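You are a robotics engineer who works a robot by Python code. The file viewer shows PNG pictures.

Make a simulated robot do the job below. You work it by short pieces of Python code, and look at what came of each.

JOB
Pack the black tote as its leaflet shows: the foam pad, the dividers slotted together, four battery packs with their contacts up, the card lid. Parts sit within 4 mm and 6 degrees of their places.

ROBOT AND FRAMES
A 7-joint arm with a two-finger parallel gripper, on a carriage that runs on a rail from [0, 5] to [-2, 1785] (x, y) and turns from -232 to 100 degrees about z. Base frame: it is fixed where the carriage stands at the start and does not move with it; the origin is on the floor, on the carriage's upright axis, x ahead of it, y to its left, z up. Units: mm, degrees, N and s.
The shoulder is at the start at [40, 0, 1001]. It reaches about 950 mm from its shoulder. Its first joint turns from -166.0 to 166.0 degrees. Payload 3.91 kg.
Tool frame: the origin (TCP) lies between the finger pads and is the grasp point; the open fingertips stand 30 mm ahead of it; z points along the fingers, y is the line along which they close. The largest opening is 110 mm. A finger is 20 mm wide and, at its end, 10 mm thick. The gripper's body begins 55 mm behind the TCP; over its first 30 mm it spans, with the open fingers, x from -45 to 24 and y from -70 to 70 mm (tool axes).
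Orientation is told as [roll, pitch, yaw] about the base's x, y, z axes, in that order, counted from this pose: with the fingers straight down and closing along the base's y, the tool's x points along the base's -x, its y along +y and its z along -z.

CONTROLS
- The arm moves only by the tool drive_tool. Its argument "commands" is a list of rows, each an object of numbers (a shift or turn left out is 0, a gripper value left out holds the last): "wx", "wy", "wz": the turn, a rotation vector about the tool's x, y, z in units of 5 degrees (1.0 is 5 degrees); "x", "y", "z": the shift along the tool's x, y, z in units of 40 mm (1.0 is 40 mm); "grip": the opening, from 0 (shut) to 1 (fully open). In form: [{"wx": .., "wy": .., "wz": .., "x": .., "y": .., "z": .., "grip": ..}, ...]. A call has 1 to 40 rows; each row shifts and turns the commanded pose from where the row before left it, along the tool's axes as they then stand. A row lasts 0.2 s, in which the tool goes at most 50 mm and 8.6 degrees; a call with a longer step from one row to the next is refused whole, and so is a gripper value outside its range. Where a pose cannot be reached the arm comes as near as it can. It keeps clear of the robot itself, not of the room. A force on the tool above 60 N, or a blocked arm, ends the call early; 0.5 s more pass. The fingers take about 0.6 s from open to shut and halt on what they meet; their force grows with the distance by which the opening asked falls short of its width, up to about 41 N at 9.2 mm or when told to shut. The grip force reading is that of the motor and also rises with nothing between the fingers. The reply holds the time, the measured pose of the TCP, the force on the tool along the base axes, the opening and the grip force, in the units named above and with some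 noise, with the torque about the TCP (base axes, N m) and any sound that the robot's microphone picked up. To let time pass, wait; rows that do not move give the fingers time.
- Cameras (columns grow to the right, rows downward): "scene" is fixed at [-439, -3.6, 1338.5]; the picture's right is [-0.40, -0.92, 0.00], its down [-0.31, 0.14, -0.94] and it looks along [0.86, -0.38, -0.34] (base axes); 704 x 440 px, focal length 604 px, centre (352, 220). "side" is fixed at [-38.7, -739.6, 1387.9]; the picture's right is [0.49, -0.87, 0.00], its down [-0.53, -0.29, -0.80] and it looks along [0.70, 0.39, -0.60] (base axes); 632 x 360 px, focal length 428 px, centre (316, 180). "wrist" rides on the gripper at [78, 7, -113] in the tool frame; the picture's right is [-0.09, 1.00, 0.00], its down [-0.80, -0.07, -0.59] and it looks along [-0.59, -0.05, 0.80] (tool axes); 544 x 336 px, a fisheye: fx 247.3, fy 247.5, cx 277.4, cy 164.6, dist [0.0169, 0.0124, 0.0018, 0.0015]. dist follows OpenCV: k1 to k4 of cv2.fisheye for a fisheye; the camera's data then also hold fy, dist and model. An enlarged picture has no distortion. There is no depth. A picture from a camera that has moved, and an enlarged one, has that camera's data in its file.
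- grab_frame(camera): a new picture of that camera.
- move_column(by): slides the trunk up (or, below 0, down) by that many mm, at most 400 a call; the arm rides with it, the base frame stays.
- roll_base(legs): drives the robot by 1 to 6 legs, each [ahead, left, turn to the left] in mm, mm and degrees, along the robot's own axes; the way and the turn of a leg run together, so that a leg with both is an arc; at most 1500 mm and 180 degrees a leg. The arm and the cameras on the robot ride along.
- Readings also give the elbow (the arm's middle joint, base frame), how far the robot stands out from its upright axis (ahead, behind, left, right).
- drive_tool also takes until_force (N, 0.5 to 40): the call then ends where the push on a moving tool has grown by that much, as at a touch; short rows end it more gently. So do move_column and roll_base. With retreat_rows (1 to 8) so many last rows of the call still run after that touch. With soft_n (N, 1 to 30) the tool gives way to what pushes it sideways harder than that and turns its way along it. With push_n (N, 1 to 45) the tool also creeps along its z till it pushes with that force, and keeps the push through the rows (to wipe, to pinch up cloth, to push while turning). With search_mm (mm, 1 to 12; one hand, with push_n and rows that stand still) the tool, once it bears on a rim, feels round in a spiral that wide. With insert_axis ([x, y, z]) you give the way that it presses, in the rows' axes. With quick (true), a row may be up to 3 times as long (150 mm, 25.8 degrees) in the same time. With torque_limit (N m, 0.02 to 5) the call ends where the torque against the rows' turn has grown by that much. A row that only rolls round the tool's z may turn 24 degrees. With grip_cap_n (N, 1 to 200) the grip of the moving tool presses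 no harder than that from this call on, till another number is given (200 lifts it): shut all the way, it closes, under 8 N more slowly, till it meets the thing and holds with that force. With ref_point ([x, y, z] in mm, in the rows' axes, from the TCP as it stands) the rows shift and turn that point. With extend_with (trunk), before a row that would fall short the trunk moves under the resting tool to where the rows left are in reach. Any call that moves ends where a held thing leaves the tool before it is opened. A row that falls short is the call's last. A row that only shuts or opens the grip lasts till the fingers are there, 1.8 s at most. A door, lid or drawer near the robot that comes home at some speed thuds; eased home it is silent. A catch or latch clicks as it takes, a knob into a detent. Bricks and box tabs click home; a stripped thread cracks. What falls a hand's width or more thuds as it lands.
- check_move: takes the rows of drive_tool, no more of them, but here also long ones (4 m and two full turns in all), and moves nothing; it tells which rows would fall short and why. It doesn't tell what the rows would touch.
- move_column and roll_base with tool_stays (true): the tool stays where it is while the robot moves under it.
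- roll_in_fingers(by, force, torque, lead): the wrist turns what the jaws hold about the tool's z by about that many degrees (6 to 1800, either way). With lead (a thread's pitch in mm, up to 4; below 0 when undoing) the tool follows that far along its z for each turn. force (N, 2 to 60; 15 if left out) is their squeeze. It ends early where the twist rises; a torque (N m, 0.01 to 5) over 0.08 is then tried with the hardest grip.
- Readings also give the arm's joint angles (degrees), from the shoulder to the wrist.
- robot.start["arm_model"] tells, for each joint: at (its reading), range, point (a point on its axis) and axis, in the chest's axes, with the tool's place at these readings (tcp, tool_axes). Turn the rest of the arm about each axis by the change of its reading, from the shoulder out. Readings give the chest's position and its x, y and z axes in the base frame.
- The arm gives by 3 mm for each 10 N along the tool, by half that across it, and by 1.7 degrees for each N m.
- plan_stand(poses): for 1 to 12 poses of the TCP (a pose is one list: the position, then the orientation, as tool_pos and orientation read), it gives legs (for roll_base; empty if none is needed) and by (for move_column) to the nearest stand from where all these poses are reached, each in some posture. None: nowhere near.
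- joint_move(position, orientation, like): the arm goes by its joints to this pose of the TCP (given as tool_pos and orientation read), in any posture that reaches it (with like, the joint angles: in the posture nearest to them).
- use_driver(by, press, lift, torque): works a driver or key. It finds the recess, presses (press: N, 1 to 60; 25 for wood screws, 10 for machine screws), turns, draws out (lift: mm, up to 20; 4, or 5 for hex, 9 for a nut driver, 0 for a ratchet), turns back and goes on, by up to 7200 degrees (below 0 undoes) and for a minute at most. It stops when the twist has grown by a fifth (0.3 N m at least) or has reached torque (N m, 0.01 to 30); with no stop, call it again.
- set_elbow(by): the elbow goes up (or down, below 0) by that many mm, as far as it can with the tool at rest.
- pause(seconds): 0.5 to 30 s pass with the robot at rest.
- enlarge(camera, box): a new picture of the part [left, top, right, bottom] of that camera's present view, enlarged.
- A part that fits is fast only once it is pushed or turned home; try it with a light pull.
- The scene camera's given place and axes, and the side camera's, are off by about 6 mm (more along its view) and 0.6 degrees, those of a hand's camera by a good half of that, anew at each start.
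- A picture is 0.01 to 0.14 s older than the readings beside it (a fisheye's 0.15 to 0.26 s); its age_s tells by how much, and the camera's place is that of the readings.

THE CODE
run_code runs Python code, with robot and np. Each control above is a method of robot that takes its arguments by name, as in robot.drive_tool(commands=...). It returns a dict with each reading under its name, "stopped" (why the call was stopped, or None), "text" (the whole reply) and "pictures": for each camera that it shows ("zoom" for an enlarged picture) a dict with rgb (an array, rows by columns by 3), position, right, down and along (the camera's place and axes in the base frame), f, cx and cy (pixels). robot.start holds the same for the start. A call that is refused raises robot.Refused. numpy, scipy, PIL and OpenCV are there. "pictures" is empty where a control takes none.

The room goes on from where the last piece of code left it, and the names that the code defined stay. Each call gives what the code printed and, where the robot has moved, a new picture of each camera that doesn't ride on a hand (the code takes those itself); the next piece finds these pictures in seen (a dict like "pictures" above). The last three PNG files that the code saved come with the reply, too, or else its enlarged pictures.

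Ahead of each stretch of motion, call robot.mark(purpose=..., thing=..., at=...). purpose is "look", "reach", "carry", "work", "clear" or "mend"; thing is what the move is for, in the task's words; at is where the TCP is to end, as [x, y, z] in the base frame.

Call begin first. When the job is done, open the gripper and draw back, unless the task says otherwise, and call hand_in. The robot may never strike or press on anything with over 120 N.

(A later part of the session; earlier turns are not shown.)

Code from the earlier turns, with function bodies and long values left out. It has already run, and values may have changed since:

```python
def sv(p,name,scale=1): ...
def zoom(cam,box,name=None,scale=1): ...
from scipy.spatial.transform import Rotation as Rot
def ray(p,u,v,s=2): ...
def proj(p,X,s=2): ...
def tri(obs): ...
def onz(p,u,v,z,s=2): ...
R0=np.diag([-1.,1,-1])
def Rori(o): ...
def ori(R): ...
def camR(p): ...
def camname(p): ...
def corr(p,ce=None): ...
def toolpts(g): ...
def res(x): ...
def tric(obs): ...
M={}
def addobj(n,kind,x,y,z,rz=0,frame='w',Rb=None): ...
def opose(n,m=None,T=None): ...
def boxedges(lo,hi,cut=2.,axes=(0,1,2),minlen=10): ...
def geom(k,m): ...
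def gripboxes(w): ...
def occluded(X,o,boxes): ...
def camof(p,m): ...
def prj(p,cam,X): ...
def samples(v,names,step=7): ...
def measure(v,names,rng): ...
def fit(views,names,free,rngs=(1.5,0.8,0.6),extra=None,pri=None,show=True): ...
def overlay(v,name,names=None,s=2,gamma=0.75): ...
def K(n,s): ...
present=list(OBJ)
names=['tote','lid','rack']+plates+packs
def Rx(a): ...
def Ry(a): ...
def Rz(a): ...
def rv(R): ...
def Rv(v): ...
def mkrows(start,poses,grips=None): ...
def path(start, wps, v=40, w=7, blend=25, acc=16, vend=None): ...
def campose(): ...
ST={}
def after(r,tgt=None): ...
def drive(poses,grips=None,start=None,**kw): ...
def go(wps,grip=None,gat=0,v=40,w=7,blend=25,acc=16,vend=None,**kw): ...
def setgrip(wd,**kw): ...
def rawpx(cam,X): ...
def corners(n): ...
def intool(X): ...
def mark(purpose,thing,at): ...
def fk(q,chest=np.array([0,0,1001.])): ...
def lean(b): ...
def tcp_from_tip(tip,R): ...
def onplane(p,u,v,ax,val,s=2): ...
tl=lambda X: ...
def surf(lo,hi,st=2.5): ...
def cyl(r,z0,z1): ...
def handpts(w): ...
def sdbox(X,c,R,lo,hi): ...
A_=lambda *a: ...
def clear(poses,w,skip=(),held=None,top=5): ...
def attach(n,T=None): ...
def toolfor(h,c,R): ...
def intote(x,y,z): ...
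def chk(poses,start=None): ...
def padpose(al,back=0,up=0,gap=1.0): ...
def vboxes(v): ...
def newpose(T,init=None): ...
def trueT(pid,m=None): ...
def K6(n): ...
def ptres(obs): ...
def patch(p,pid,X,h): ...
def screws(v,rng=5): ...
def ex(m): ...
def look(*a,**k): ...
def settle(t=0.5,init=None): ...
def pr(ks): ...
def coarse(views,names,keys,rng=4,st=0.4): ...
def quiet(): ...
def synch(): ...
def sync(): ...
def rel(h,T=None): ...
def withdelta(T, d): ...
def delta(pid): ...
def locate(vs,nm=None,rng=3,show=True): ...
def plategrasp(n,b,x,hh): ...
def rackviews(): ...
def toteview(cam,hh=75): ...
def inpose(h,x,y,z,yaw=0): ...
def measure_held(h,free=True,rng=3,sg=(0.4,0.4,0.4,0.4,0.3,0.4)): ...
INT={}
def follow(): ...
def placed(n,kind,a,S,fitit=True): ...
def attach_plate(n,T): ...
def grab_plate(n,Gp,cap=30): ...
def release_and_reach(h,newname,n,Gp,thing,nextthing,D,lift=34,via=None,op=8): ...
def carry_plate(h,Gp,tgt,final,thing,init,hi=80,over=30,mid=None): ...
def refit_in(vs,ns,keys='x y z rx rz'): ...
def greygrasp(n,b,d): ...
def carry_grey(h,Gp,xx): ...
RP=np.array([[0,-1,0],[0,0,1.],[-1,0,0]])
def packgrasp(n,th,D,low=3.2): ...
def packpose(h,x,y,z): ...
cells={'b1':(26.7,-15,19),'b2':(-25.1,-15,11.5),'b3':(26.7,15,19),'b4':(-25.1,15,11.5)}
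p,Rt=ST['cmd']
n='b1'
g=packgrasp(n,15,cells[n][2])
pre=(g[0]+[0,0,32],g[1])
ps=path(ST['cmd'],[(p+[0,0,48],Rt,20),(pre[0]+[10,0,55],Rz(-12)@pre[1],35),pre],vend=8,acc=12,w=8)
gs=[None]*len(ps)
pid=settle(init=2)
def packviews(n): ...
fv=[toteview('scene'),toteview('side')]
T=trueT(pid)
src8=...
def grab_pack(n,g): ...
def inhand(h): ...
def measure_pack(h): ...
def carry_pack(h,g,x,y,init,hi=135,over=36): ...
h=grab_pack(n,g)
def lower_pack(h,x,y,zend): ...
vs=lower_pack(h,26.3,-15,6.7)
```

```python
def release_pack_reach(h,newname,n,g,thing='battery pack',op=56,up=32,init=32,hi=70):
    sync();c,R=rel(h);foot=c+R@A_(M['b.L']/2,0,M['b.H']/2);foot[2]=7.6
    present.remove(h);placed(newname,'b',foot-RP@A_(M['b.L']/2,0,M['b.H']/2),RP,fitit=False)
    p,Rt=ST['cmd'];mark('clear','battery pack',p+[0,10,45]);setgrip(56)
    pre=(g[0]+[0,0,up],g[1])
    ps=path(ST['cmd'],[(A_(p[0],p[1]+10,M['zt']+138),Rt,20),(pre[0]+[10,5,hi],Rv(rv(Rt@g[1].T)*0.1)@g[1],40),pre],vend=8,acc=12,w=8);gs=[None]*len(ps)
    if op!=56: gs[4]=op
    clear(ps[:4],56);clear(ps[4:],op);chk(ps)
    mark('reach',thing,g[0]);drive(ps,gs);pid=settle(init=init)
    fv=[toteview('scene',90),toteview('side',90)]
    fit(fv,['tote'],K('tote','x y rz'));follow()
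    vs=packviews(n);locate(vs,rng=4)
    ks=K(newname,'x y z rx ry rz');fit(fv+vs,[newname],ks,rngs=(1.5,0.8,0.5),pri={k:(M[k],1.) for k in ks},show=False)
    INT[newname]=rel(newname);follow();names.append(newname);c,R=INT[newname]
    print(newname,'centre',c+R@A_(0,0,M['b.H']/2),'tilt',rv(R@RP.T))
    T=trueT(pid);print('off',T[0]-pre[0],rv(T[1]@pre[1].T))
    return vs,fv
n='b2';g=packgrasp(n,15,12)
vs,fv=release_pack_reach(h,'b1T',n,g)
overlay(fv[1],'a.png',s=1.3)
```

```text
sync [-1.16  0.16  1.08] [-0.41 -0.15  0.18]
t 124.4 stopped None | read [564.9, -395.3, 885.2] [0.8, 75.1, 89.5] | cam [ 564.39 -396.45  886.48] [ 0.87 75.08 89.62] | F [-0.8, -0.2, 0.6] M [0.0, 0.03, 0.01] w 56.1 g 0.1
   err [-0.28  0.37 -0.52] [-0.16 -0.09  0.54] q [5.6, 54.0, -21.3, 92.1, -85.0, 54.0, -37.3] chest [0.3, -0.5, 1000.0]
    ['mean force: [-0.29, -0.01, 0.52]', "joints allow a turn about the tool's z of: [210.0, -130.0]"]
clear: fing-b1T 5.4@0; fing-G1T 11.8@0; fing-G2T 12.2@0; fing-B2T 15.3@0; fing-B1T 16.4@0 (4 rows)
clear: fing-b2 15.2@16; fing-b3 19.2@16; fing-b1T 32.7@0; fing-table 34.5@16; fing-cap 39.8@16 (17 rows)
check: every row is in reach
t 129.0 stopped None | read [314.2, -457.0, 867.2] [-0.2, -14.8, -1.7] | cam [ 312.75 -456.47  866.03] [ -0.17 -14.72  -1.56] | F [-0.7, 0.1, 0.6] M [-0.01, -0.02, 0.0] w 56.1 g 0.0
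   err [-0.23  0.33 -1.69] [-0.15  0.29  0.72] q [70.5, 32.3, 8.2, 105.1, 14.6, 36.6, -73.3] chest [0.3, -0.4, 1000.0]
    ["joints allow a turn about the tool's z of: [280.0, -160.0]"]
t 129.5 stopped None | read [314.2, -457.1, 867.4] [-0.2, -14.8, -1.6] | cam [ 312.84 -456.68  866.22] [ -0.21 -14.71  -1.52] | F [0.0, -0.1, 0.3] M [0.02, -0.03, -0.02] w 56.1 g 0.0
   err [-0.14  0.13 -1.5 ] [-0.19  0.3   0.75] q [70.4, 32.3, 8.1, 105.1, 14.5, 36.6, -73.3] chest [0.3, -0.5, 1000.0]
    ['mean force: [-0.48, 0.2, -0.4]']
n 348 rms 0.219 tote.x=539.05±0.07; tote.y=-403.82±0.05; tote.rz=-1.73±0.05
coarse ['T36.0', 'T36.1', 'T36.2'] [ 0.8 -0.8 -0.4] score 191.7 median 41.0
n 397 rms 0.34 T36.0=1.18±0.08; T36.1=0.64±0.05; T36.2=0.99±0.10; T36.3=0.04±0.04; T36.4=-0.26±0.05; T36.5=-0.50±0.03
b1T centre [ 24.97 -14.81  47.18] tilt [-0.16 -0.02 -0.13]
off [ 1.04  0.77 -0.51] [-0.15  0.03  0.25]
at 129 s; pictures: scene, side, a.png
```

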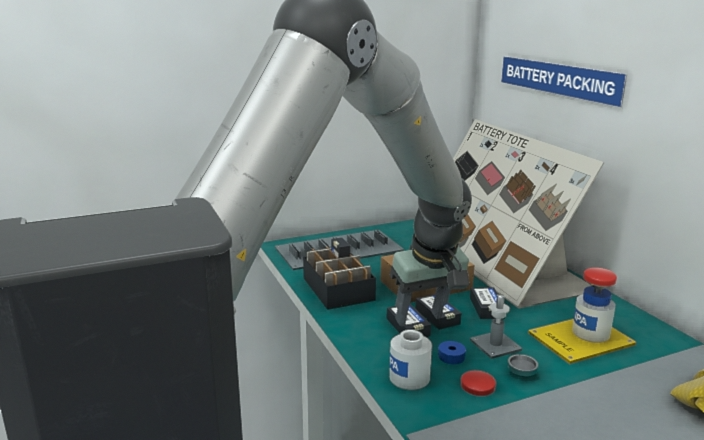

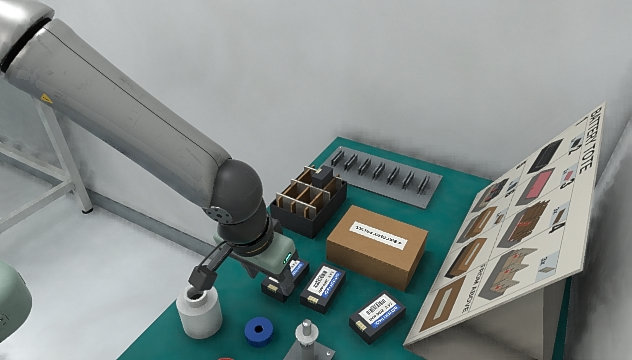

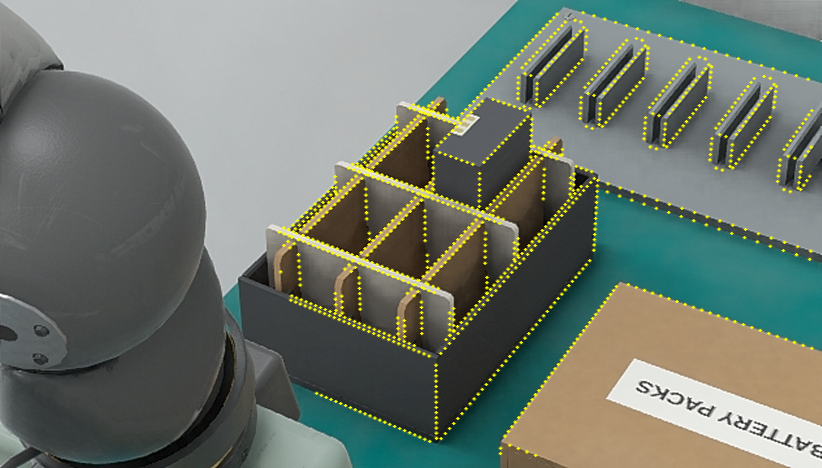

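```python
h=grab_pack(n,g);inhand(h)
ab=packpose(h,-25.1,-15,72)
clear(path(ST['cmd'],[(g[0]+[0,0,40],g[1],20),(g[0]+[14,8,150],Rv(rv(ab[1]@g[1].T)*0.12)@g[1],50),(ab[0]+[0,0,46],ab[1],25),ab],w=8,vend=7,acc=12)[3:-3],45,held=h)
vs=carry_pack(h,g,-25.3,-15,init=34,hi=150,over=46)
overlay(vs[-2],'b.png',s=1.2)
```

```text
sync [ 1.04  0.77 -0.51] [-0.15  0.03  0.25]
t 131.4 stopped None | read [312.2, -458.9, 835.0] [0.3, -15.0, -2.3] | cam [ 311.43 -458.12  833.3 ] [  0.34 -15.01  -2.18] | F [-0.2, -0.2, 0.4] M [0.03, 0.0, 0.03] w 44.2 g 40.9
   err [-1.55 -1.31 -2.42] [ 0.33 -0.02  0.23] q [71.1, 35.8, 8.7, 105.4, 15.3, 33.2, -74.5] chest [0.3, -0.5, 1000.0]
    ['mean force: [-0.16, 0.37, 0.15]', "joints allow a turn about the tool's z of: [280.0, -160.0]"]
t 131.9 stopped None | read [312.2, -458.9, 835.0] [0.3, -15.0, -2.3] | cam [ 311.43 -458.13  833.3 ] [  0.34 -15.01  -2.18] | F [0.5, 0.3, -0.3] M [0.0, -0.02, -0.03] w 44.2 g 40.6
   err [-1.55 -1.32 -2.42] [ 0.32 -0.02  0.23] q [71.1, 35.8, 8.7, 105.4, 15.3, 33.2, -74.5] chest [0.3, -0.5, 1000.0]
    ['mean force: [-0.13, -0.18, 0.16]']
coarse ['T37.0', 'T37.1', 'T37.2'] [0.6 0.6 1. ] score 97.4 median 23.9
n 196 rms 0.257 T37.0=1.51±0.24; T37.1=0.79±0.25; T37.2=1.76±0.12; T37.3=-0.06±0.08; T37.4=-0.21±0.10; T37.5=-0.23±0.12; b2.x=357.92±0.22; b2.y=-458.82±0.21; b2.rz=-1.93±0.16
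sync [-0.04 -0.53 -0.66] [ 0.26 -0.23  0.  ]
tip in pack [-37.13   0.05   5.16] lean [  0.28 -15.22  -0.47] depth 12.47
clear: held-b1T 16.9@15; held-B1T 38.5@15; held-B2T 38.6@15; held-G3T 38.7@15; held-G2T 38.7@15 (16 rows)
clear: held-b1T 5.4@18; held-B1T 7.6@18; held-G2T 7.7@18; held-B2T 7.7@18; held-G3T 7.8@18 (19 rows)
check: every row is in reach
t 136.7 stopped None | read [514.4, -396.3, 957.1] [-1.3, 74.7, 86.6] | cam [ 514.27 -396.61  957.69] [-1.29 74.79 86.72] | F [-0.6, 0.1, -1.0] M [0.04, -0.01, 0.0] w 44.2 g 40.9
   err [ 0.25 -1.37 -0.21] [-0.01  0.06 -0.03] q [13.1, 39.8, -12.3, 103.0, -92.2, 59.1, -38.3] chest [0.4, -0.5, 1000.2]
    ["joints allow a turn about the tool's z of: [210.0, -130.0]"]
t 137.2 stopped None | read [514.2, -396.3, 957.4] [-1.6, 74.7, 86.6] | cam [ 514.12 -396.58  957.97] [-1.41 74.77 86.6 ] | F [-0.2, -0.3, -0.3] M [0.03, 0.02, 0.01] w 44.2 g 41.2
   err [ 0.09 -1.34  0.06] [ 0.01  0.03 -0.04] q [13.1, 39.7, -12.3, 103.0, -92.2, 59.1, -38.3] chest [0.4, -0.5, 1000.2]
    ['mean force: [0.09, -0.02, -0.96]']
n 349 rms 0.228 tote.x=539.04±0.08; tote.y=-403.84±0.05; tote.rz=-1.70±0.06
coarse ['T38.0', 'T38.1', 'T38.2'] [-0.8 -0.  -1.6] score 227.3 median 80.6
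n 1769 rms 0.271 T38.0=0.12±0.10; T38.1=0.05±0.08; T38.2=-0.74±0.14; T38.3=0.17±0.03; T38.4=0.06±0.02; T38.5=-0.40±0.03
held corners in tote [[-25.37, -27.52, 151.02], [-25.11, -28.05, 71.12], [-25.27, -4.93, 150.87], [-25.01, -5.47, 70.97]]
tip in pack [-37.28  -0.01   5.18] lean [  0.5  -15.77  -0.25] depth 12.3
pack foot [-25.06 -16.76  71.05] tilt [-0.38 -0.19 -0.25]
at 137 s; pictures: scene, side, b.png
```

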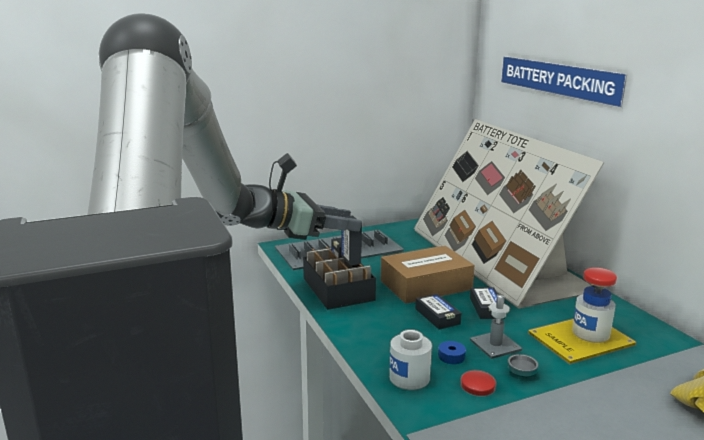

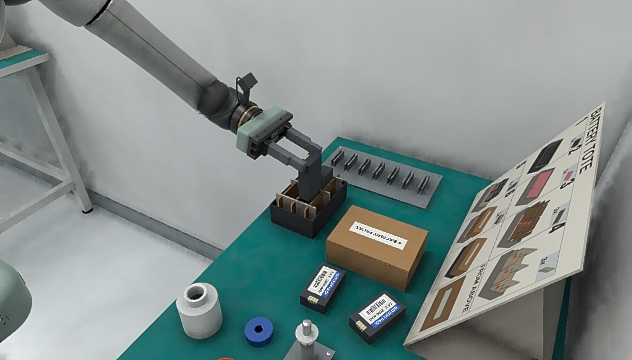

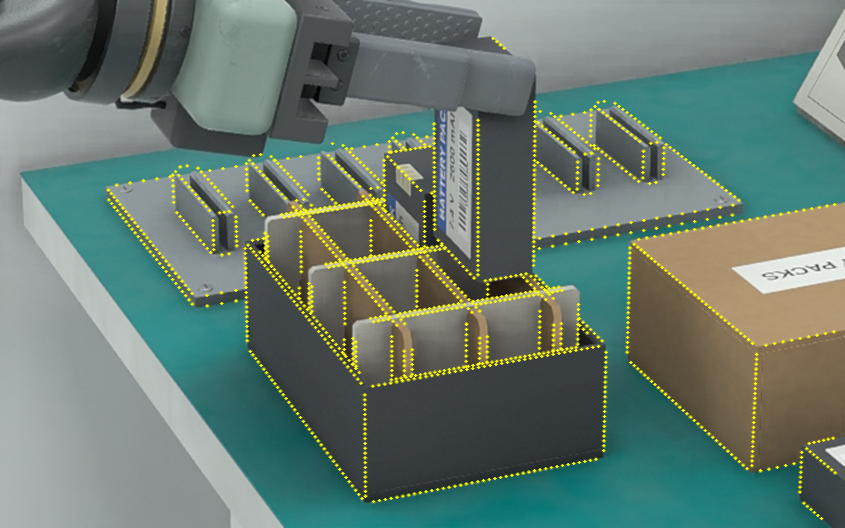

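```python
sync()
vs=lower_pack(h,-25.1,-15,20.3)
clear([trueT(ST['pid'])],56)
overlay(vs[-1],'a.png',s=1.2)
```

```text
sync [ 0.21 -1.28 -0.67] [ 0.18  0.09 -0.43]
t 140.2 stopped None | read [514.4, -397.0, 907.9] [0.2, 74.4, 88.9] | cam [ 514.4 -395.9  907.5] [ 0.14 74.44 88.69] | F [-0.3, 0.0, -1.0] M [0.03, -0.03, 0.0] w 44.2 g 41.2
   err [-0.01 -0.56  0.87] [-0.21  0.16  0.74] q [12.9, 45.3, -12.6, 102.9, -94.3, 58.6, -32.6] chest [0.4, -0.5, 1000.2]
    ["joints allow a turn about the tool's z of: [200.0, -140.0]"]
t 140.7 stopped None | read [514.4, -397.1, 907.9] [0.2, 74.4, 88.9] | cam [ 514.4  -396.    907.51] [ 0.15 74.45 88.69] | F [-0.1, 0.2, -0.9] M [0.02, 0.02, 0.0] w 44.2 g 40.8
   err [-0.02 -0.66  0.87] [-0.21  0.16  0.74] q [12.9, 45.3, -12.6, 102.9, -94.3, 58.6, -32.6] chest [0.3, -0.5, 1000.2]
    ['mean force: [-0.06, 0.09, -1.17]']
n 436 rms 0.25 tote.x=539.02±0.06; tote.y=-403.82±0.04; tote.rz=-1.72±0.05
coarse ['T39.0', 'T39.1', 'T39.2'] [-0.  -0.4  0.4] score 503.0 median 186.1
n 2064 rms 0.274 T39.0=0.24±0.05; T39.1=-0.05±0.05; T39.2=-0.22±0.07; T39.3=0.13±0.02; T39.4=0.12±0.01; T39.5=-0.52±0.02
held corners in tote [[-24.67, -26.96, 100.96], [-25.26, -26.91, 21.06], [-24.69, -4.38, 100.98], [-25.29, -4.32, 21.08]]
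tip in pack [-37.21   0.05   5.11] lean [  0.34 -15.64  -0.36] depth 12.37
pack foot [-25.28 -15.62  21.07] tilt [0.04 0.43 0.08]
clear: fing-b1T 1.4@0; fing-G2T 24.0@0; fing-G3T 24.2@0; fing-B1T 25.6@0; fing-B2T 27.8@0 (1 rows)
at 141 s; pictures: scene, side, a.png
```

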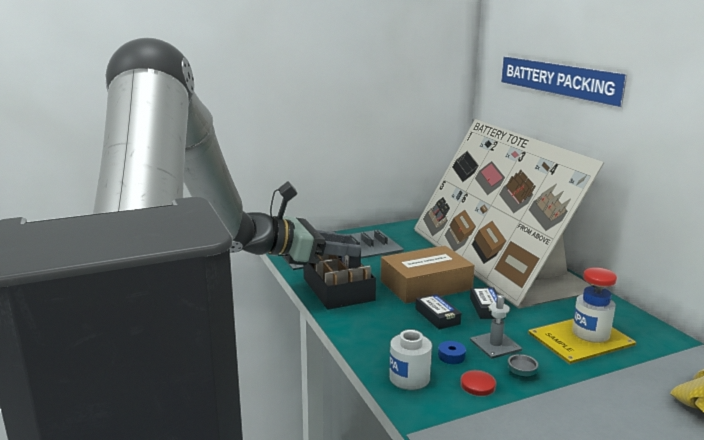

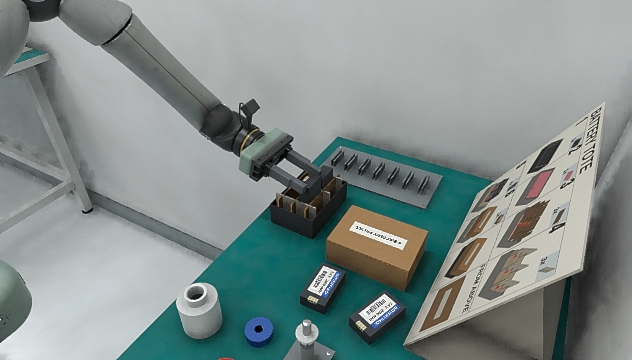

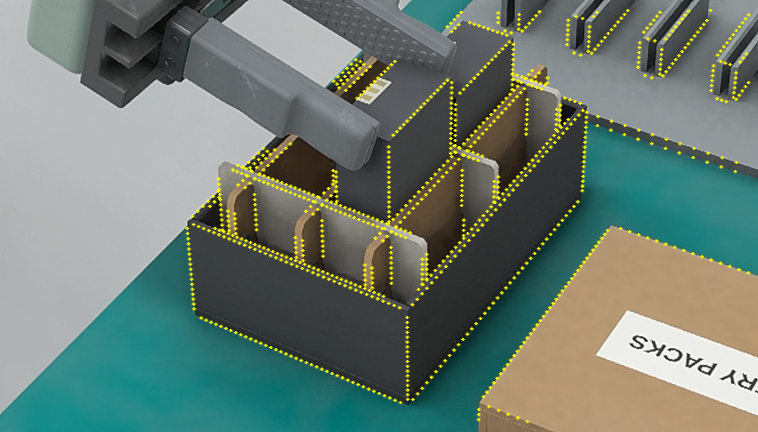

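```python
n='b3';g=packgrasp(n,15,18)
vs,fv=release_pack_reach(h,'b2T',n,g,init=36)
overlay(fv[1],'a.png',s=1.2)
```

```text
sync [ 0.23 -0.71  0.65] [-0.08  0.28  0.21]
t 141.2 stopped None | read [513.9, -396.9, 907.9] [0.1, 74.5, 88.8] | cam [ 514.75 -396.74  906.84] [ 0.13 74.46 88.7 ] | F [0.4, -0.4, 0.5] M [0.01, -0.02, 0.03] w 56.2 g 0.0
   err [ 0.11 -0.68 -0.45] [-0.15 -0.13  0.55] q [12.9, 45.3, -12.6, 103.0, -94.4, 58.6, -32.5] chest [0.3, -0.5, 1000.3]
    ['mean force: [0.18, 0.18, -0.4]', "joints allow a turn about the tool's z of: [200.0, -140.0]"]
clear: fing-b1T 9.1@0; fing-b2T 10.3@0; fing-G2T 31.8@0; fing-G3T 32.0@0; fing-B1T 33.7@0 (4 rows)
clear: fing-b3 13.8@15; fing-b4 29.1@15; fing-table 34.5@15; fing-b2T 35.0@0; body-stem 38.7@15 (16 rows)
check: every row is in reach
t 145.8 stopped None | read [330.7, -525.6, 867.0] [-0.1, -15.1, 1.1] | cam [ 330.32 -526.14  866.2 ] [ -0.13 -14.98   1.21] | F [0.2, 0.0, 0.0] M [0.0, -0.01, 0.01] w 56.2 g 0.1
   err [-0.17 -0.21 -1.52] [-0.12  0.02  0.46] q [76.8, 41.7, 16.1, 88.9, 4.4, 44.4, -69.1] chest [0.3, -0.5, 1000.2]
    ["joints allow a turn about the tool's z of: [280.0, -140.0]"]
t 146.3 stopped None | read [330.7, -525.9, 867.0] [-0.1, -15.0, 1.1] | cam [ 330.37 -526.41  866.24] [ -0.14 -14.95   1.24] | F [0.2, 0.1, -0.6] M [-0.03, 0.01, 0.0] w 56.2 g 0.0
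   err [-0.12 -0.48 -1.48] [-0.14  0.05  0.49] q [76.7, 41.7, 16.1, 88.8, 4.3, 44.5, -69.1] chest [0.3, -0.5, 1000.2]
    ['mean force: [-0.19, 0.09, -0.22]']
n 228 rms 0.202 tote.x=539.02±0.10; tote.y=-403.81±0.05; tote.rz=-1.78±0.06
coarse ['T40.0', 'T40.1', 'T40.2'] [-1.2  0.8  0.4] score 167.6 median 35.3
n 333 rms 0.358 T40.0=0.35±0.07; T40.1=1.41±0.06; T40.2=1.07±0.11; T40.3=-0.05±0.04; T40.4=-0.30±0.05; T40.5=-0.52±0.04
b2T centre [-25.26 -15.94  48.21] tilt [ 0.84 -0.16  0.31]
off [ 0.23  0.93 -0.41] [-0.19 -0.25 -0.03]
at 146 s; pictures: scene, side, a.png
```

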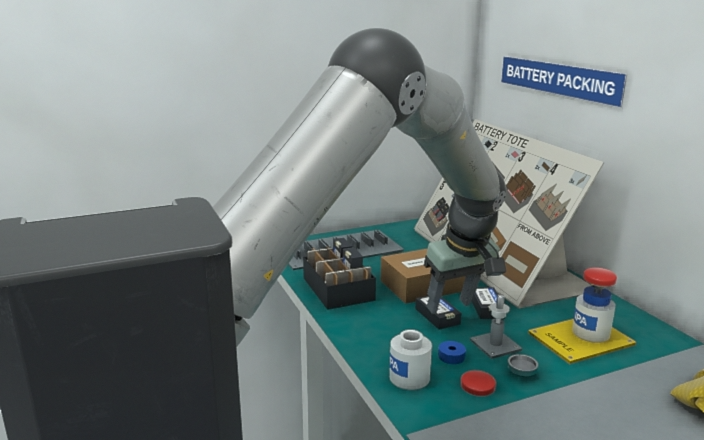

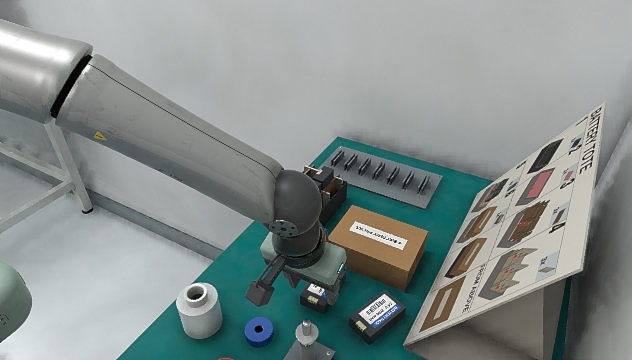

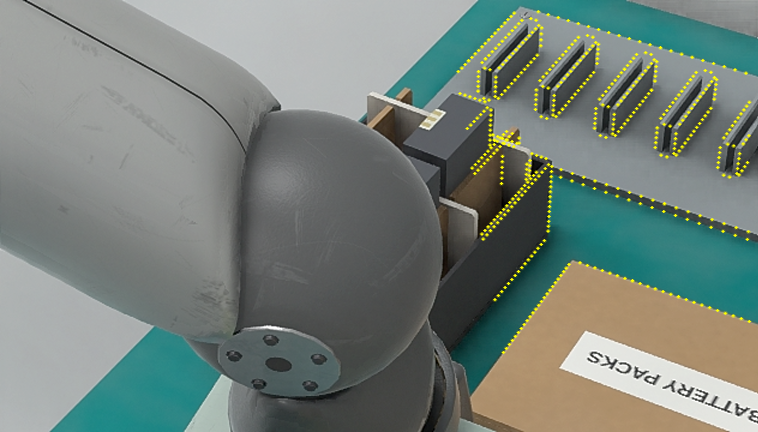

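```python
def carry_path(h,g,x,y,hi,over):
    ab=packpose(h,x,y,72)
    return path(ST['cmd'],[(g[0]+[0,0,40],g[1],20),(g[0]+[14,20,hi],Rv(rv(ab[1]@g[1].T)*0.12)@g[1],50),(ab[0]+[0,4,over],ab[1],25),ab],w=8,vend=7,acc=12)
def carry_pack(h,g,x,y,init,hi=135,over=36):
    ps=carry_path(h,g,x,y,hi,over);clear(ps[1:],45,held=h);clear(ps[3:-4],45,held=h);chk(ps)
    mark('carry','battery pack',packpose(h,x,y,7)[0])
    drive(ps);settle(init=init)
    return measure_pack(h)
h=grab_pack(n,g);inhand(h)
ps=carry_path(h,g,26.4,15,175,60);clear(ps[1:],45,held=h);clear(ps[3:-4],45,held=h)
quiet()
```

```text
sync [ 0.23  0.93 -0.41] [-0.19 -0.25 -0.03]
t 148.2 stopped None | read [331.3, -527.1, 836.1] [-0.1, -15.1, 1.0] | cam [ 330.51 -526.74  834.77] [ -0.12 -14.91   1.2 ] | F [0.0, -0.1, 0.1] M [0.04, 0.01, -0.02] w 44.3 g 41.0
   err [ 0.02 -0.81 -0.95] [-0.12  0.09  0.45] q [77.5, 44.8, 17.2, 89.2, 2.6, 41.2, -68.6] chest [0.3, -0.5, 999.5]
    ['mean force: [-0.01, -0.4, 0.24]', "joints allow a turn about the tool's z of: [280.0, -140.0]"]
t 148.7 stopped None | read [331.3, -527.1, 836.1] [-0.1, -15.1, 1.0] | cam [ 330.51 -526.74  834.77] [ -0.12 -14.91   1.2 ] | F [0.0, -0.9, -0.3] M [0.05, 0.02, -0.04] w 44.3 g 40.9
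   err [ 0.02 -0.82 -0.95] [-0.12  0.09  0.45] q [77.5, 44.8, 17.2, 89.2, 2.6, 41.2, -68.6] chest [0.3, -0.5, 999.5]
    ['mean force: [0.06, -0.82, 0.28]']
coarse ['T41.0', 'T41.1', 'T41.2'] [ 0.2 -0.6 -0.2] score 85.4 median 20.6
n 177 rms 0.248 T41.0=0.28±1.25; T41.1=0.42±0.53; T41.2=0.77±0.11; T41.3=-0.08±0.13; T41.4=-0.20±0.09; T41.5=-0.17±0.17; b3.x=369.39±1.26; b3.y=-525.70±0.50; b3.rz=1.03±0.21
sync [ 0.3  -0.4  -0.18] [-0.2  -0.11  0.28]
tip in pack [-30.78  -0.04   5.63] lean [ -0.21 -15.11   0.03] depth 18.83
clear: held-b1T 7.1@21; held-G1T 7.6@21; held-B3T 7.7@21; held-G2T 7.7@21; held-B2T 7.8@21 (22 rows)
clear: held-b2T 33.4@11; held-b1T 39.7@15; held-lid 45.9@0; fing-stem 72.1@0 (16 rows)
at 149 s; pictures: scene, side, q.png
```

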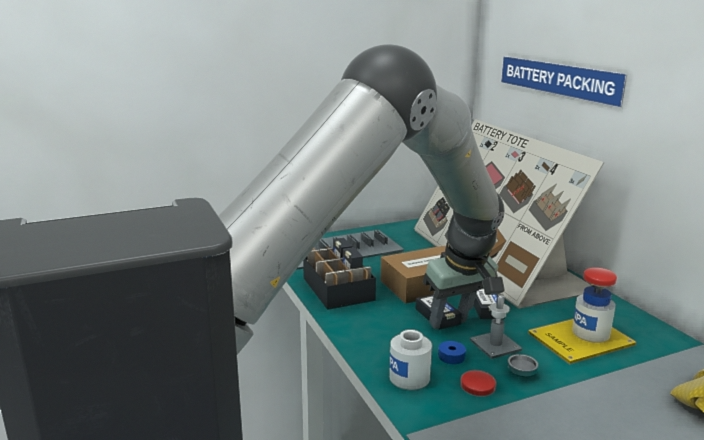

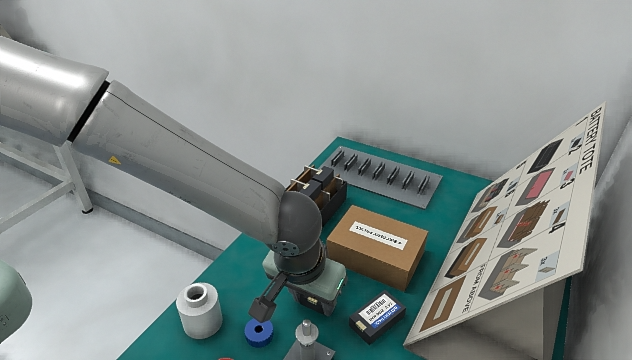

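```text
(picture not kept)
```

```python
vs=carry_pack(h,g,26.4,15.5,init=34,hi=168,over=54)
overlay(vs[-2],'b.png',s=1.2)
```

```text
clear: held-B3T 7.6@21; held-b1T 7.6@21; held-G1T 7.6@21; held-G2T 7.7@21; held-B2T 7.9@21 (22 rows)
clear: held-b2T 27.1@11; held-b1T 34.5@13; held-lid 44.3@0; fing-stem 71.6@0 (16 rows)
check: every row is in reach
t 153.9 stopped None | read [567.5, -368.0, 951.5] [0.5, 74.6, 88.9] | cam [ 567.04 -368.26  950.31] [ 0.58 74.58 89.09] | F [0.0, 0.1, -1.2] M [0.06, -0.01, 0.01] w 44.3 g 41.5
   err [ 0.5  -2.41 -1.19] [0.31 0.17 0.1 ] q [16.1, 43.9, -2.3, 94.3, -90.3, 66.7, -43.9] chest [0.3, -0.5, 1000.2]
    ["joints allow a turn about the tool's z of: [210.0, -120.0]"]
t 154.4 stopped None | read [567.5, -366.6, 951.1] [1.0, 74.8, 89.4] | cam [ 567.68 -367.94  950.57] [ 1.28 74.96 89.69] | F [-1.0, 0.3, -1.5] M [0.02, 0.01, -0.03] w 44.3 g 41.9
   err [ 1.14 -2.09 -0.93] [-0.06  0.36  0.03] q [15.9, 44.1, -2.4, 94.2, -90.4, 67.0, -43.8] chest [0.3, -0.5, 1000.2]
    ['mean force: [-0.08, 0.06, -0.95]']
n 314 rms 0.227 tote.x=539.06±0.09; tote.y=-403.88±0.06; tote.rz=-1.70±0.07
coarse ['T42.0', 'T42.1', 'T42.2'] [-1.6  0.8  0.4] score 279.6 median 104.1
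n 1773 rms 0.342 T42.0=-0.38±0.11; T42.1=0.08±0.07; T42.2=0.67±0.11; T42.3=0.20±0.02; T42.4=0.03±0.02; T42.5=-0.53±0.02
held corners in tote [[26.81, 2.52, 151.83], [26.56, 1.67, 71.94], [26.98, 25.11, 151.59], [26.73, 24.25, 71.69]]
tip in pack [-30.58  -0.1    5.47] lean [ -0.08 -15.85   0.21] depth 18.99
pack foot [26.65 12.96 71.81] tilt [-0.61  0.18 -0.44]
at 154 s; pictures: scene, side, b.png
```

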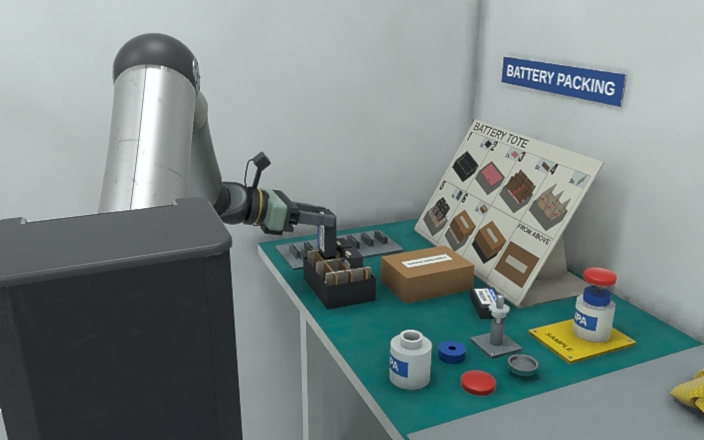

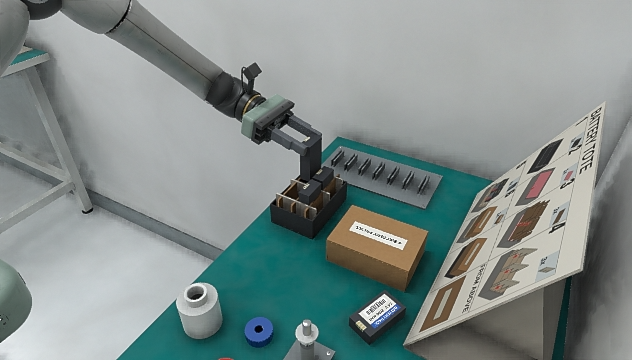

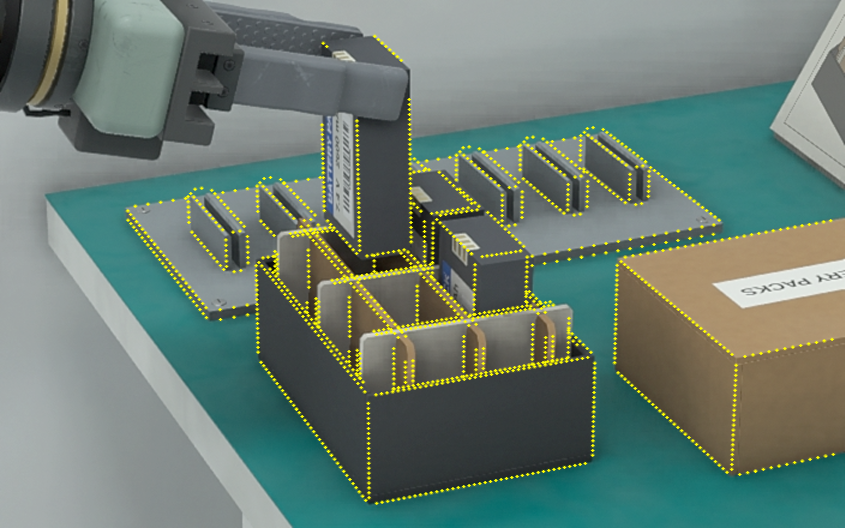

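```python
def refit_packs(vs,ns):
    for a in ns:
        c,R=INT[a];ctr=c+R@A_(0,0,M['b.H']/2);S=Rz(rv(R@RP.T)[2])@RP;ctr[2]=47.2;INT[a]=(ctr-S@A_(0,0,M['b.H']/2),S)
    follow();ks=sum([K(a,'x y z rx') for a in ns],[])
    fit(vs,ns,ks,rngs=(1.5,0.8,0.5),pri={k:(M[k],1.) for k in ks},show=False)
    for a in ns:
        INT[a]=rel(a);c,R=INT[a];print(a,'centre',c+R@A_(0,0,M['b.H']/2),'tilt',rv(R@RP.T))
    follow()
refit_packs(vs[-2:],['b1T','b2T'])
vs=measure_pack(h)
sync()
vs=lower_pack(h,26.4,15.2,6.9)
overlay(vs[-2],'a.png',s=1.2)
```

```text
b1T centre [ 25.17 -16.16  45.59] tilt [ 0.    0.   -0.37]
b2T centre [-25.49 -16.35  48.21] tilt [ 0.   0.  -0.2]
n 313 rms 0.226 tote.x=539.05±0.09; tote.y=-403.87±0.06; tote.rz=-1.71±0.07
coarse ['T42.0', 'T42.1', 'T42.2'] [-0. -0. -0.] score 268.0 median 100.0
n 1798 rms 0.341 T42.0=-0.38±0.10; T42.1=0.15±0.07; T42.2=0.68±0.11; T42.3=0.19±0.02; T42.4=0.03±0.02; T42.5=-0.53±0.02
held corners in tote [[26.88, 2.41, 151.72], [26.65, 1.54, 71.82], [27.04, 25.0, 151.47], [26.81, 24.12, 71.57]]
tip in pack [-30.72  -0.03   5.65] lean [ -0.06 -15.86   0.22] depth 18.85
pack foot [26.73 12.83 71.7 ] tilt [-0.63  0.16 -0.42]
sync [ 0.76 -1.95 -0.25] [ 0.14  0.39 -0.49]
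t 157.9 stopped None | read [566.5, -365.2, 886.6] [0.0, 74.5, 89.0] | cam [ 566.5  -365.49  887.31] [ 0.02 74.51 88.92] | F [0.7, -0.4, 0.9] M [-0.04, -0.02, -0.02] w 44.3 g 40.7
   err [-0.12  0.78  0.59] [-0.38 -0.19  0.56] q [16.3, 50.5, -1.9, 94.1, -93.3, 66.8, -36.8] chest [0.2, -0.4, 1000.2]
    ["joints allow a turn about the tool's z of: [210.0, -130.0]"]
t 158.4 stopped None | read [566.4, -365.1, 886.6] [0.0, 74.5, 88.9] | cam [ 566.54 -365.37  887.26] [-0.08 74.6  88.83] | F [-0.3, -0.6, 2.6] M [-0.08, -0.06, 0.0] w 44.3 g 41.2
   err [-0.08  0.9   0.54] [-0.47 -0.22  0.55] q [16.2, 50.6, -1.9, 94.1, -93.3, 66.8, -36.7] chest [0.2, -0.4, 1000.2]
    ['mean force: [-0.59, 0.43, 2.48]']
n 409 rms 0.224 tote.x=539.04±0.06; tote.y=-403.87±0.04; tote.rz=-1.73±0.05
coarse ['T43.0', 'T43.1', 'T43.2'] [ 0.8 -2.4 -0.4] score 552.2 median 249.4
n 2265 rms 0.398 T43.0=0.72±0.07; T43.1=-1.85±0.06; T43.2=0.77±0.08; T43.3=0.29±0.02; T43.4=0.17±0.02; T43.5=-0.59±0.02
held corners in tote [[27.1, 2.98, 88.19], [27.0, 2.75, 8.29], [27.11, 25.57, 88.13], [27.01, 25.33, 8.22]]
tip in pack [-30.74  -0.01   5.66] lean [ -0.06 -15.85   0.1 ] depth 18.83
pack foot [27.   14.04  8.26] tilt [-0.17  0.07 -0.02]
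at 158 s; pictures: scene, side, a.png
```

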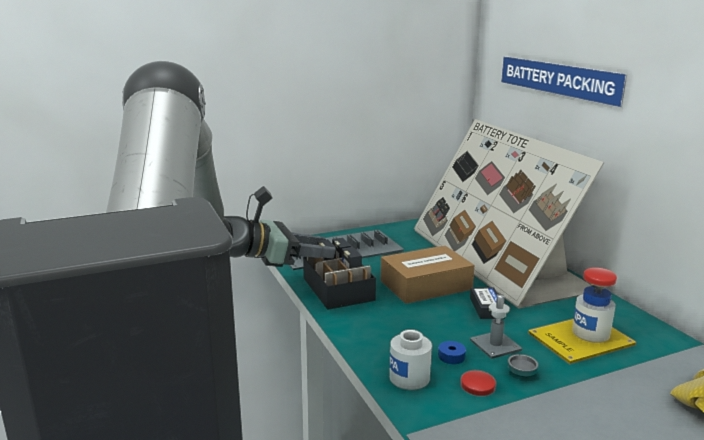

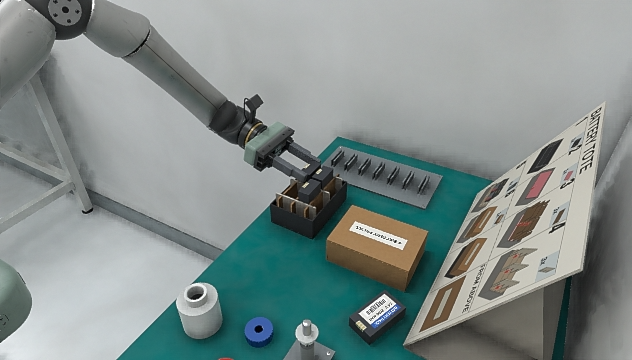

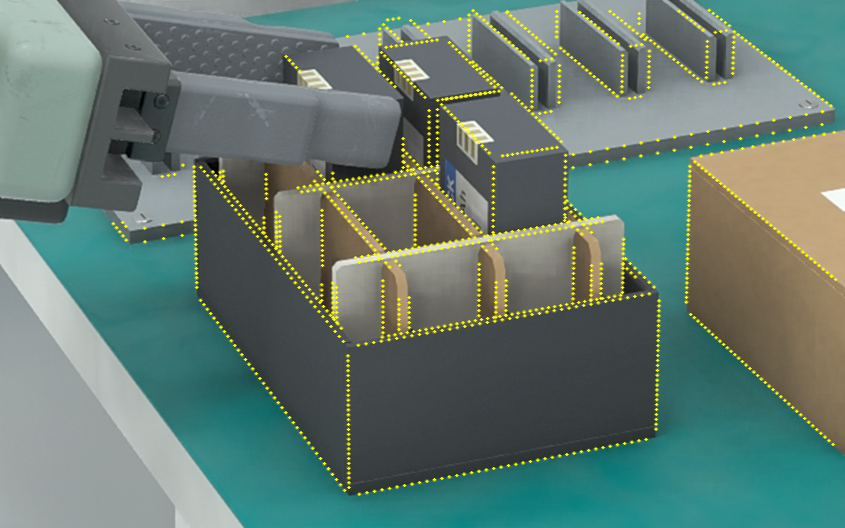

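```python
divs=['B1T','B2T','B3T','G1T','G2T','G3T']
fv=[toteview('scene',90),toteview('side',90)]
refit_in(fv,divs,'x y z rx ry rz');refit_in(fv,divs,'x y z rx ry rz')
overlay(fv[1],'a.png',s=2);sv(vs[1]['p'],'b.png',1.6)
```

```text
B1T [  0.3  -29.71   6.77] [-0.18 -0.07 -0.05]
B2T [0.22 0.22 6.6 ] [-0.03  0.03 -0.13]
B3T [ 0.14 30.2   6.69] [-0.07  0.01 -0.02]
G1T [52.58  0.24  6.57] [  0.28  -0.03 -90.  ]
G2T [0.65 0.2  6.75] [  0.72  -0.15 -90.25]
G3T [-51.17   0.4    6.78] [  0.4   -0.09 -90.12]
B1T [  0.31 -29.7    6.73] [-0.19 -0.05 -0.03]
B2T [0.19 0.22 6.55] [-0.02  0.08 -0.14]
B3T [ 0.13 30.26  6.68] [-0.01  0.02 -0.01]
G1T [52.68  0.17  6.39] [  0.23  -0.12 -90.05]
G2T [0.62 0.24 6.77] [  0.74  -0.14 -90.28]
G3T [-51.15   0.4    6.79] [  0.44  -0.09 -90.12]
at 158 s; pictures: a.png, b.png
```

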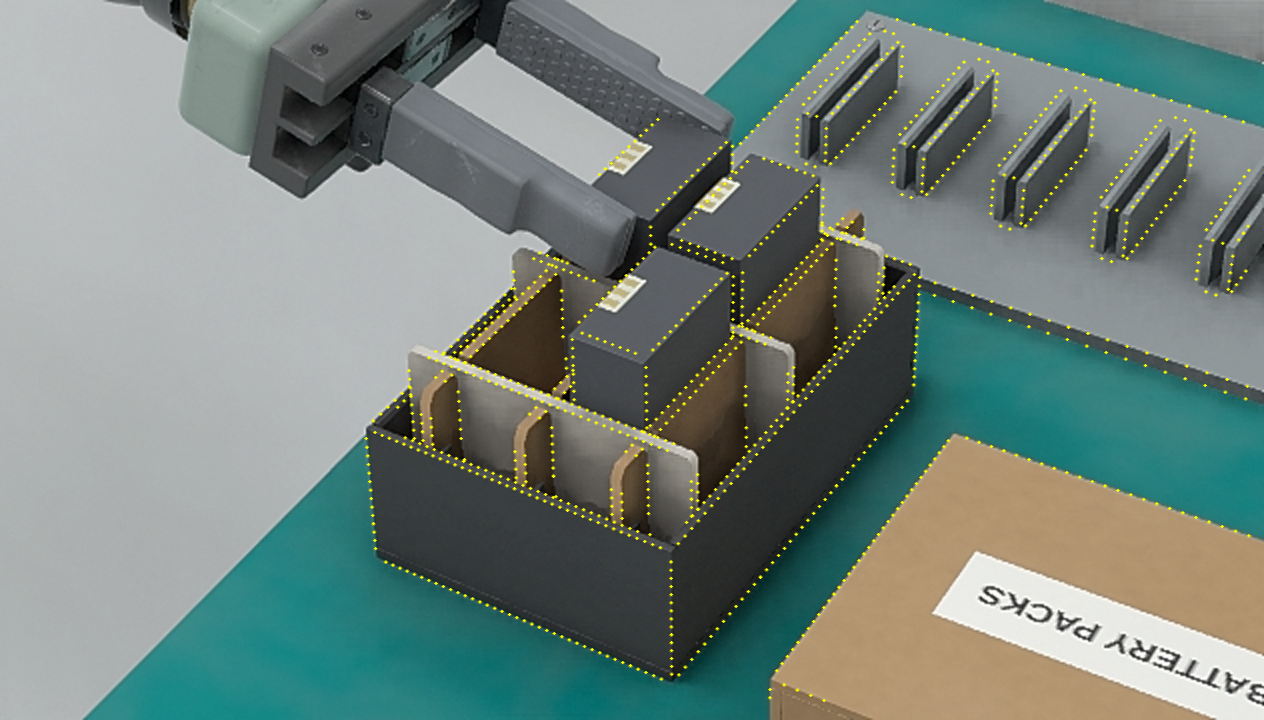

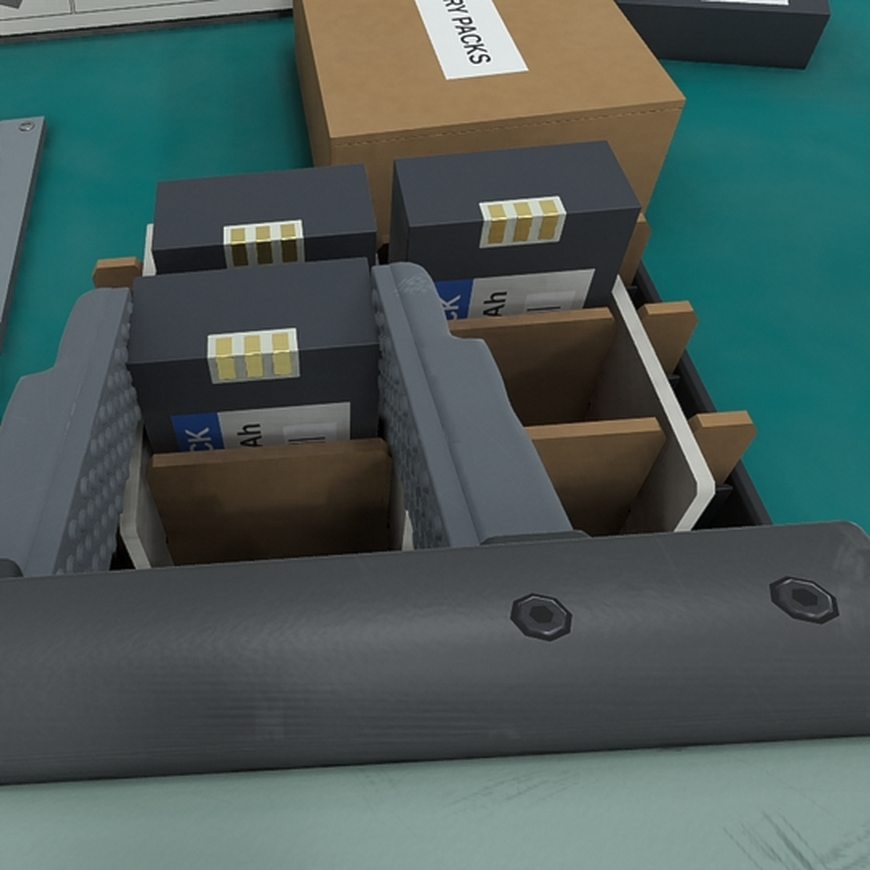

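```python
n='b4';g=packgrasp(n,15,11.5)
vs,fv=release_pack_reach(h,'b3T',n,g,init=40,hi=85)
overlay(vs[0],'a.png',s=1.2)
```

```text
sync [ 0.64 -0.95  1.31] [-0.18 -0.05 -0.04]
t 159.0 stopped None | read [566.9, -366.2, 885.5] [-0.7, 74.1, 88.2] | cam [ 566.32 -366.67  886.41] [-0.55 74.17 88.39] | F [-0.7, 0.8, -0.3] M [0.01, 0.0, 0.01] w 56.3 g 0.0
   err [-0.94  0.54 -1.61] [ 0.14 -0.3   0.61] q [16.4, 50.5, -1.8, 94.2, -93.2, 66.5, -36.6] chest [0.3, -0.5, 1000.1]
    ['mean force: [0.14, -0.02, 1.13]', "joints allow a turn about the tool's z of: [210.0, -130.0]"]
clear: fing-b3T 5.5@0; fing-G2T 13.1@0; fing-G1T 13.4@0; fing-b2T 14.5@0; fing-b1T 15.3@0 (4 rows)
clear: fing-b4 15.3@17; body-sample 22.2@17; fing-b2T 23.2@0; fing-table 34.5@17; fing-sample 35.8@17 (18 rows)
check: every row is in reach
t 163.8 stopped None | read [318.9, -610.0, 865.1] [0.4, -14.8, -20.6] | cam [ 319.26 -609.69  864.61] [  0.46 -14.86 -20.51] | F [-0.2, -0.6, 0.4] M [0.01, -0.01, 0.01] w 56.3 g 0.0
   err [ 1.24 -0.92 -3.1 ] [ 0.47 -0.03  0.83] q [79.9, 50.4, 19.3, 73.1, -4.7, 48.5, -45.2] chest [0.2, -0.6, 1000.1]
    ["joints allow a turn about the tool's z of: [250.0, -150.0]"]
t 164.3 stopped None | read [319.0, -609.9, 865.4] [0.3, -14.8, -20.6] | cam [ 319.42 -609.57  864.97] [  0.41 -14.83 -20.45] | F [-1.5, 0.0, 0.5] M [-0.01, 0.01, -0.01] w 56.3 g 0.0
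   err [ 1.4  -0.81 -2.75] [0.43 0.02 0.88] q [79.9, 50.4, 19.3, 73.1, -4.8, 48.5, -45.2] chest [0.3, -0.5, 1000.1]
    ['mean force: [0.04, 0.35, 0.03]']
n 159 rms 0.186 tote.x=539.03±0.10; tote.y=-403.83±0.09; tote.rz=-1.78±0.10
coarse ['T44.0', 'T44.1', 'T44.2'] [-0.8 -0.4 -0.8] score 381.8 median 130.3
n 787 rms 0.306 T44.0=-0.13±0.06; T44.1=1.04±0.06; T44.2=0.61±0.10; T44.3=-0.01±0.02; T44.4=-0.05±0.03; T44.5=-0.49±0.02
b3T centre [26.36 14.73 47.3 ] tilt [ 0.02 -0.09  0.24]
off [ 1.28  0.23 -2.14] [ 0.42 -0.03  0.39]
at 164 s; pictures: scene, side, a.png
```

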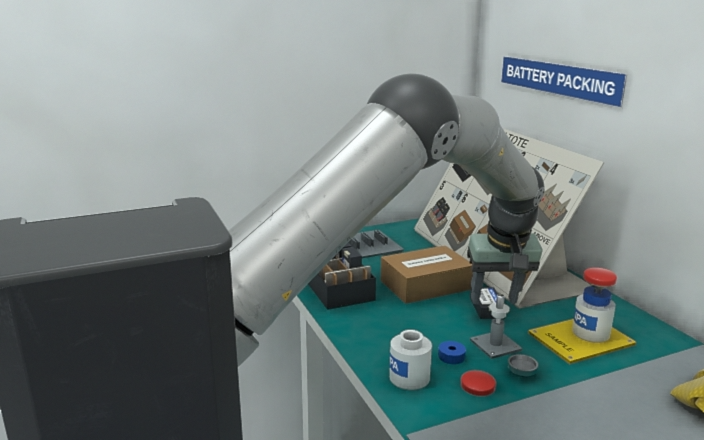

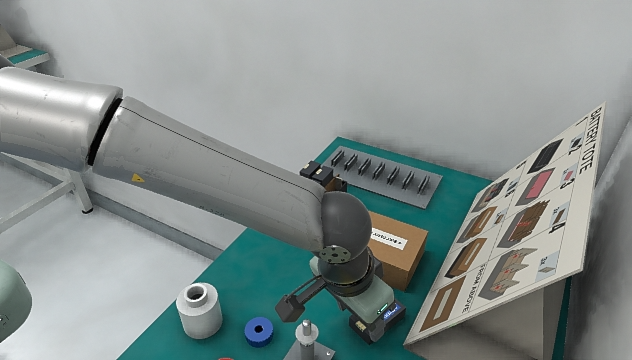

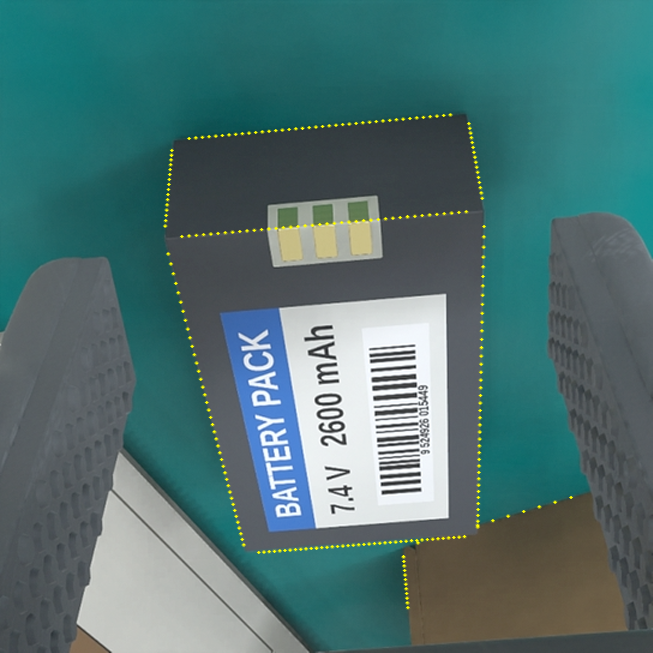

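```python
h=grab_pack(n,g);inhand(h)
ps=carry_path(h,g,-25.4,16.3,168,54);clear(ps[1:],45,held=h);clear(ps[1:-4],45,held=h,top=8)
quiet()
```

```text
sync [ 1.28  0.23 -2.14] [ 0.42 -0.03  0.39]
t 166.3 stopped None | read [318.1, -610.0, 834.8] [-0.2, -15.2, -20.8] | cam [ 316.57 -610.25  834.78] [ -0.07 -15.24 -20.85] | F [0.3, -0.5, 0.3] M [-0.04, 0.01, 0.01] w 44.3 g 41.2
   err [-1.44 -1.49 -0.94] [-0.15 -0.2   0.35] q [80.8, 52.4, 20.3, 74.9, -6.6, 44.3, -44.3] chest [1.1, -0.5, 1001.0]
    ['mean force: [-0.21, 0.29, 0.02]', "joints allow a turn about the tool's z of: [250.0, -150.0]"]
t 166.8 stopped None | read [318.1, -610.0, 834.8] [-0.2, -15.2, -20.8] | cam [ 316.57 -610.25  834.78] [ -0.07 -15.24 -20.84] | F [0.8, 1.4, 0.0] M [-0.03, 0.01, 0.03] w 44.3 g 41.5
   err [-1.44 -1.48 -0.94] [-0.15 -0.2   0.35] q [80.8, 52.4, 20.3, 74.9, -6.6, 44.3, -44.3] chest [1.1, -0.5, 1001.0]
    ['mean force: [0.31, 0.15, 0.12]']
coarse ['T45.0', 'T45.1', 'T45.2'] [0.2 1.  0.2] score 355.6 median 141.3
n 676 rms 0.314 T45.0=0.62±0.21; T45.1=1.89±0.12; T45.2=0.59±0.10; T45.3=0.01±0.03; T45.4=-0.08±0.03; T45.5=-0.36±0.04; b4.x=360.74±0.20; b4.y=-625.20±0.11; b4.rz=-21.19±0.12
sync [-0.82  0.4  -0.34] [-0.15 -0.28 -0.  ]
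tip in pack [-38.76  -0.06   5.49] lean [ -0.04 -15.31  -0.02] depth 10.83
clear: held-b3T 6.8@22; held-G2T 7.7@22; held-B3T 7.7@22; held-G3T 7.8@22; held-B2T 8.3@22 (23 rows)
clear: body-sample 22.2@0; held-leaflet 25.7@0; held-lid 26.7@1; held-table 27.4@0; fing-table 30.6@0; held-b2T 31.3@15; body-stem 34.5@0; held-b3T 37.9@18 (19 rows)
at 167 s; pictures: scene, side, q.png
```

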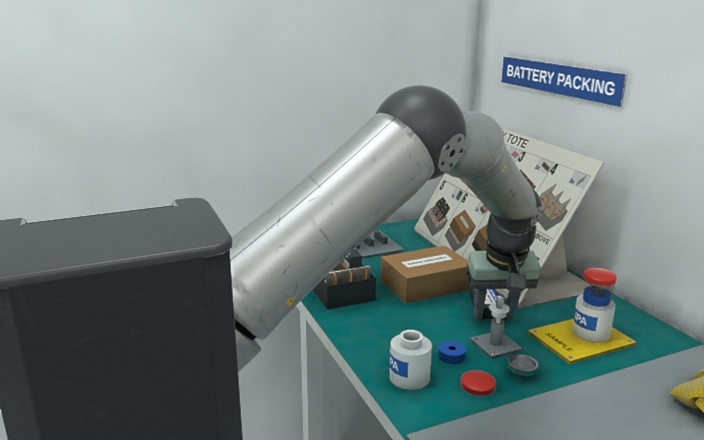

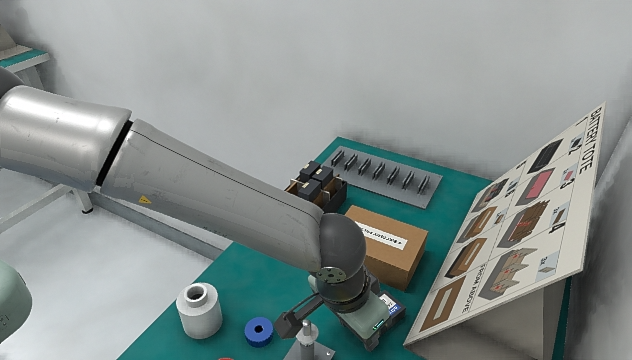

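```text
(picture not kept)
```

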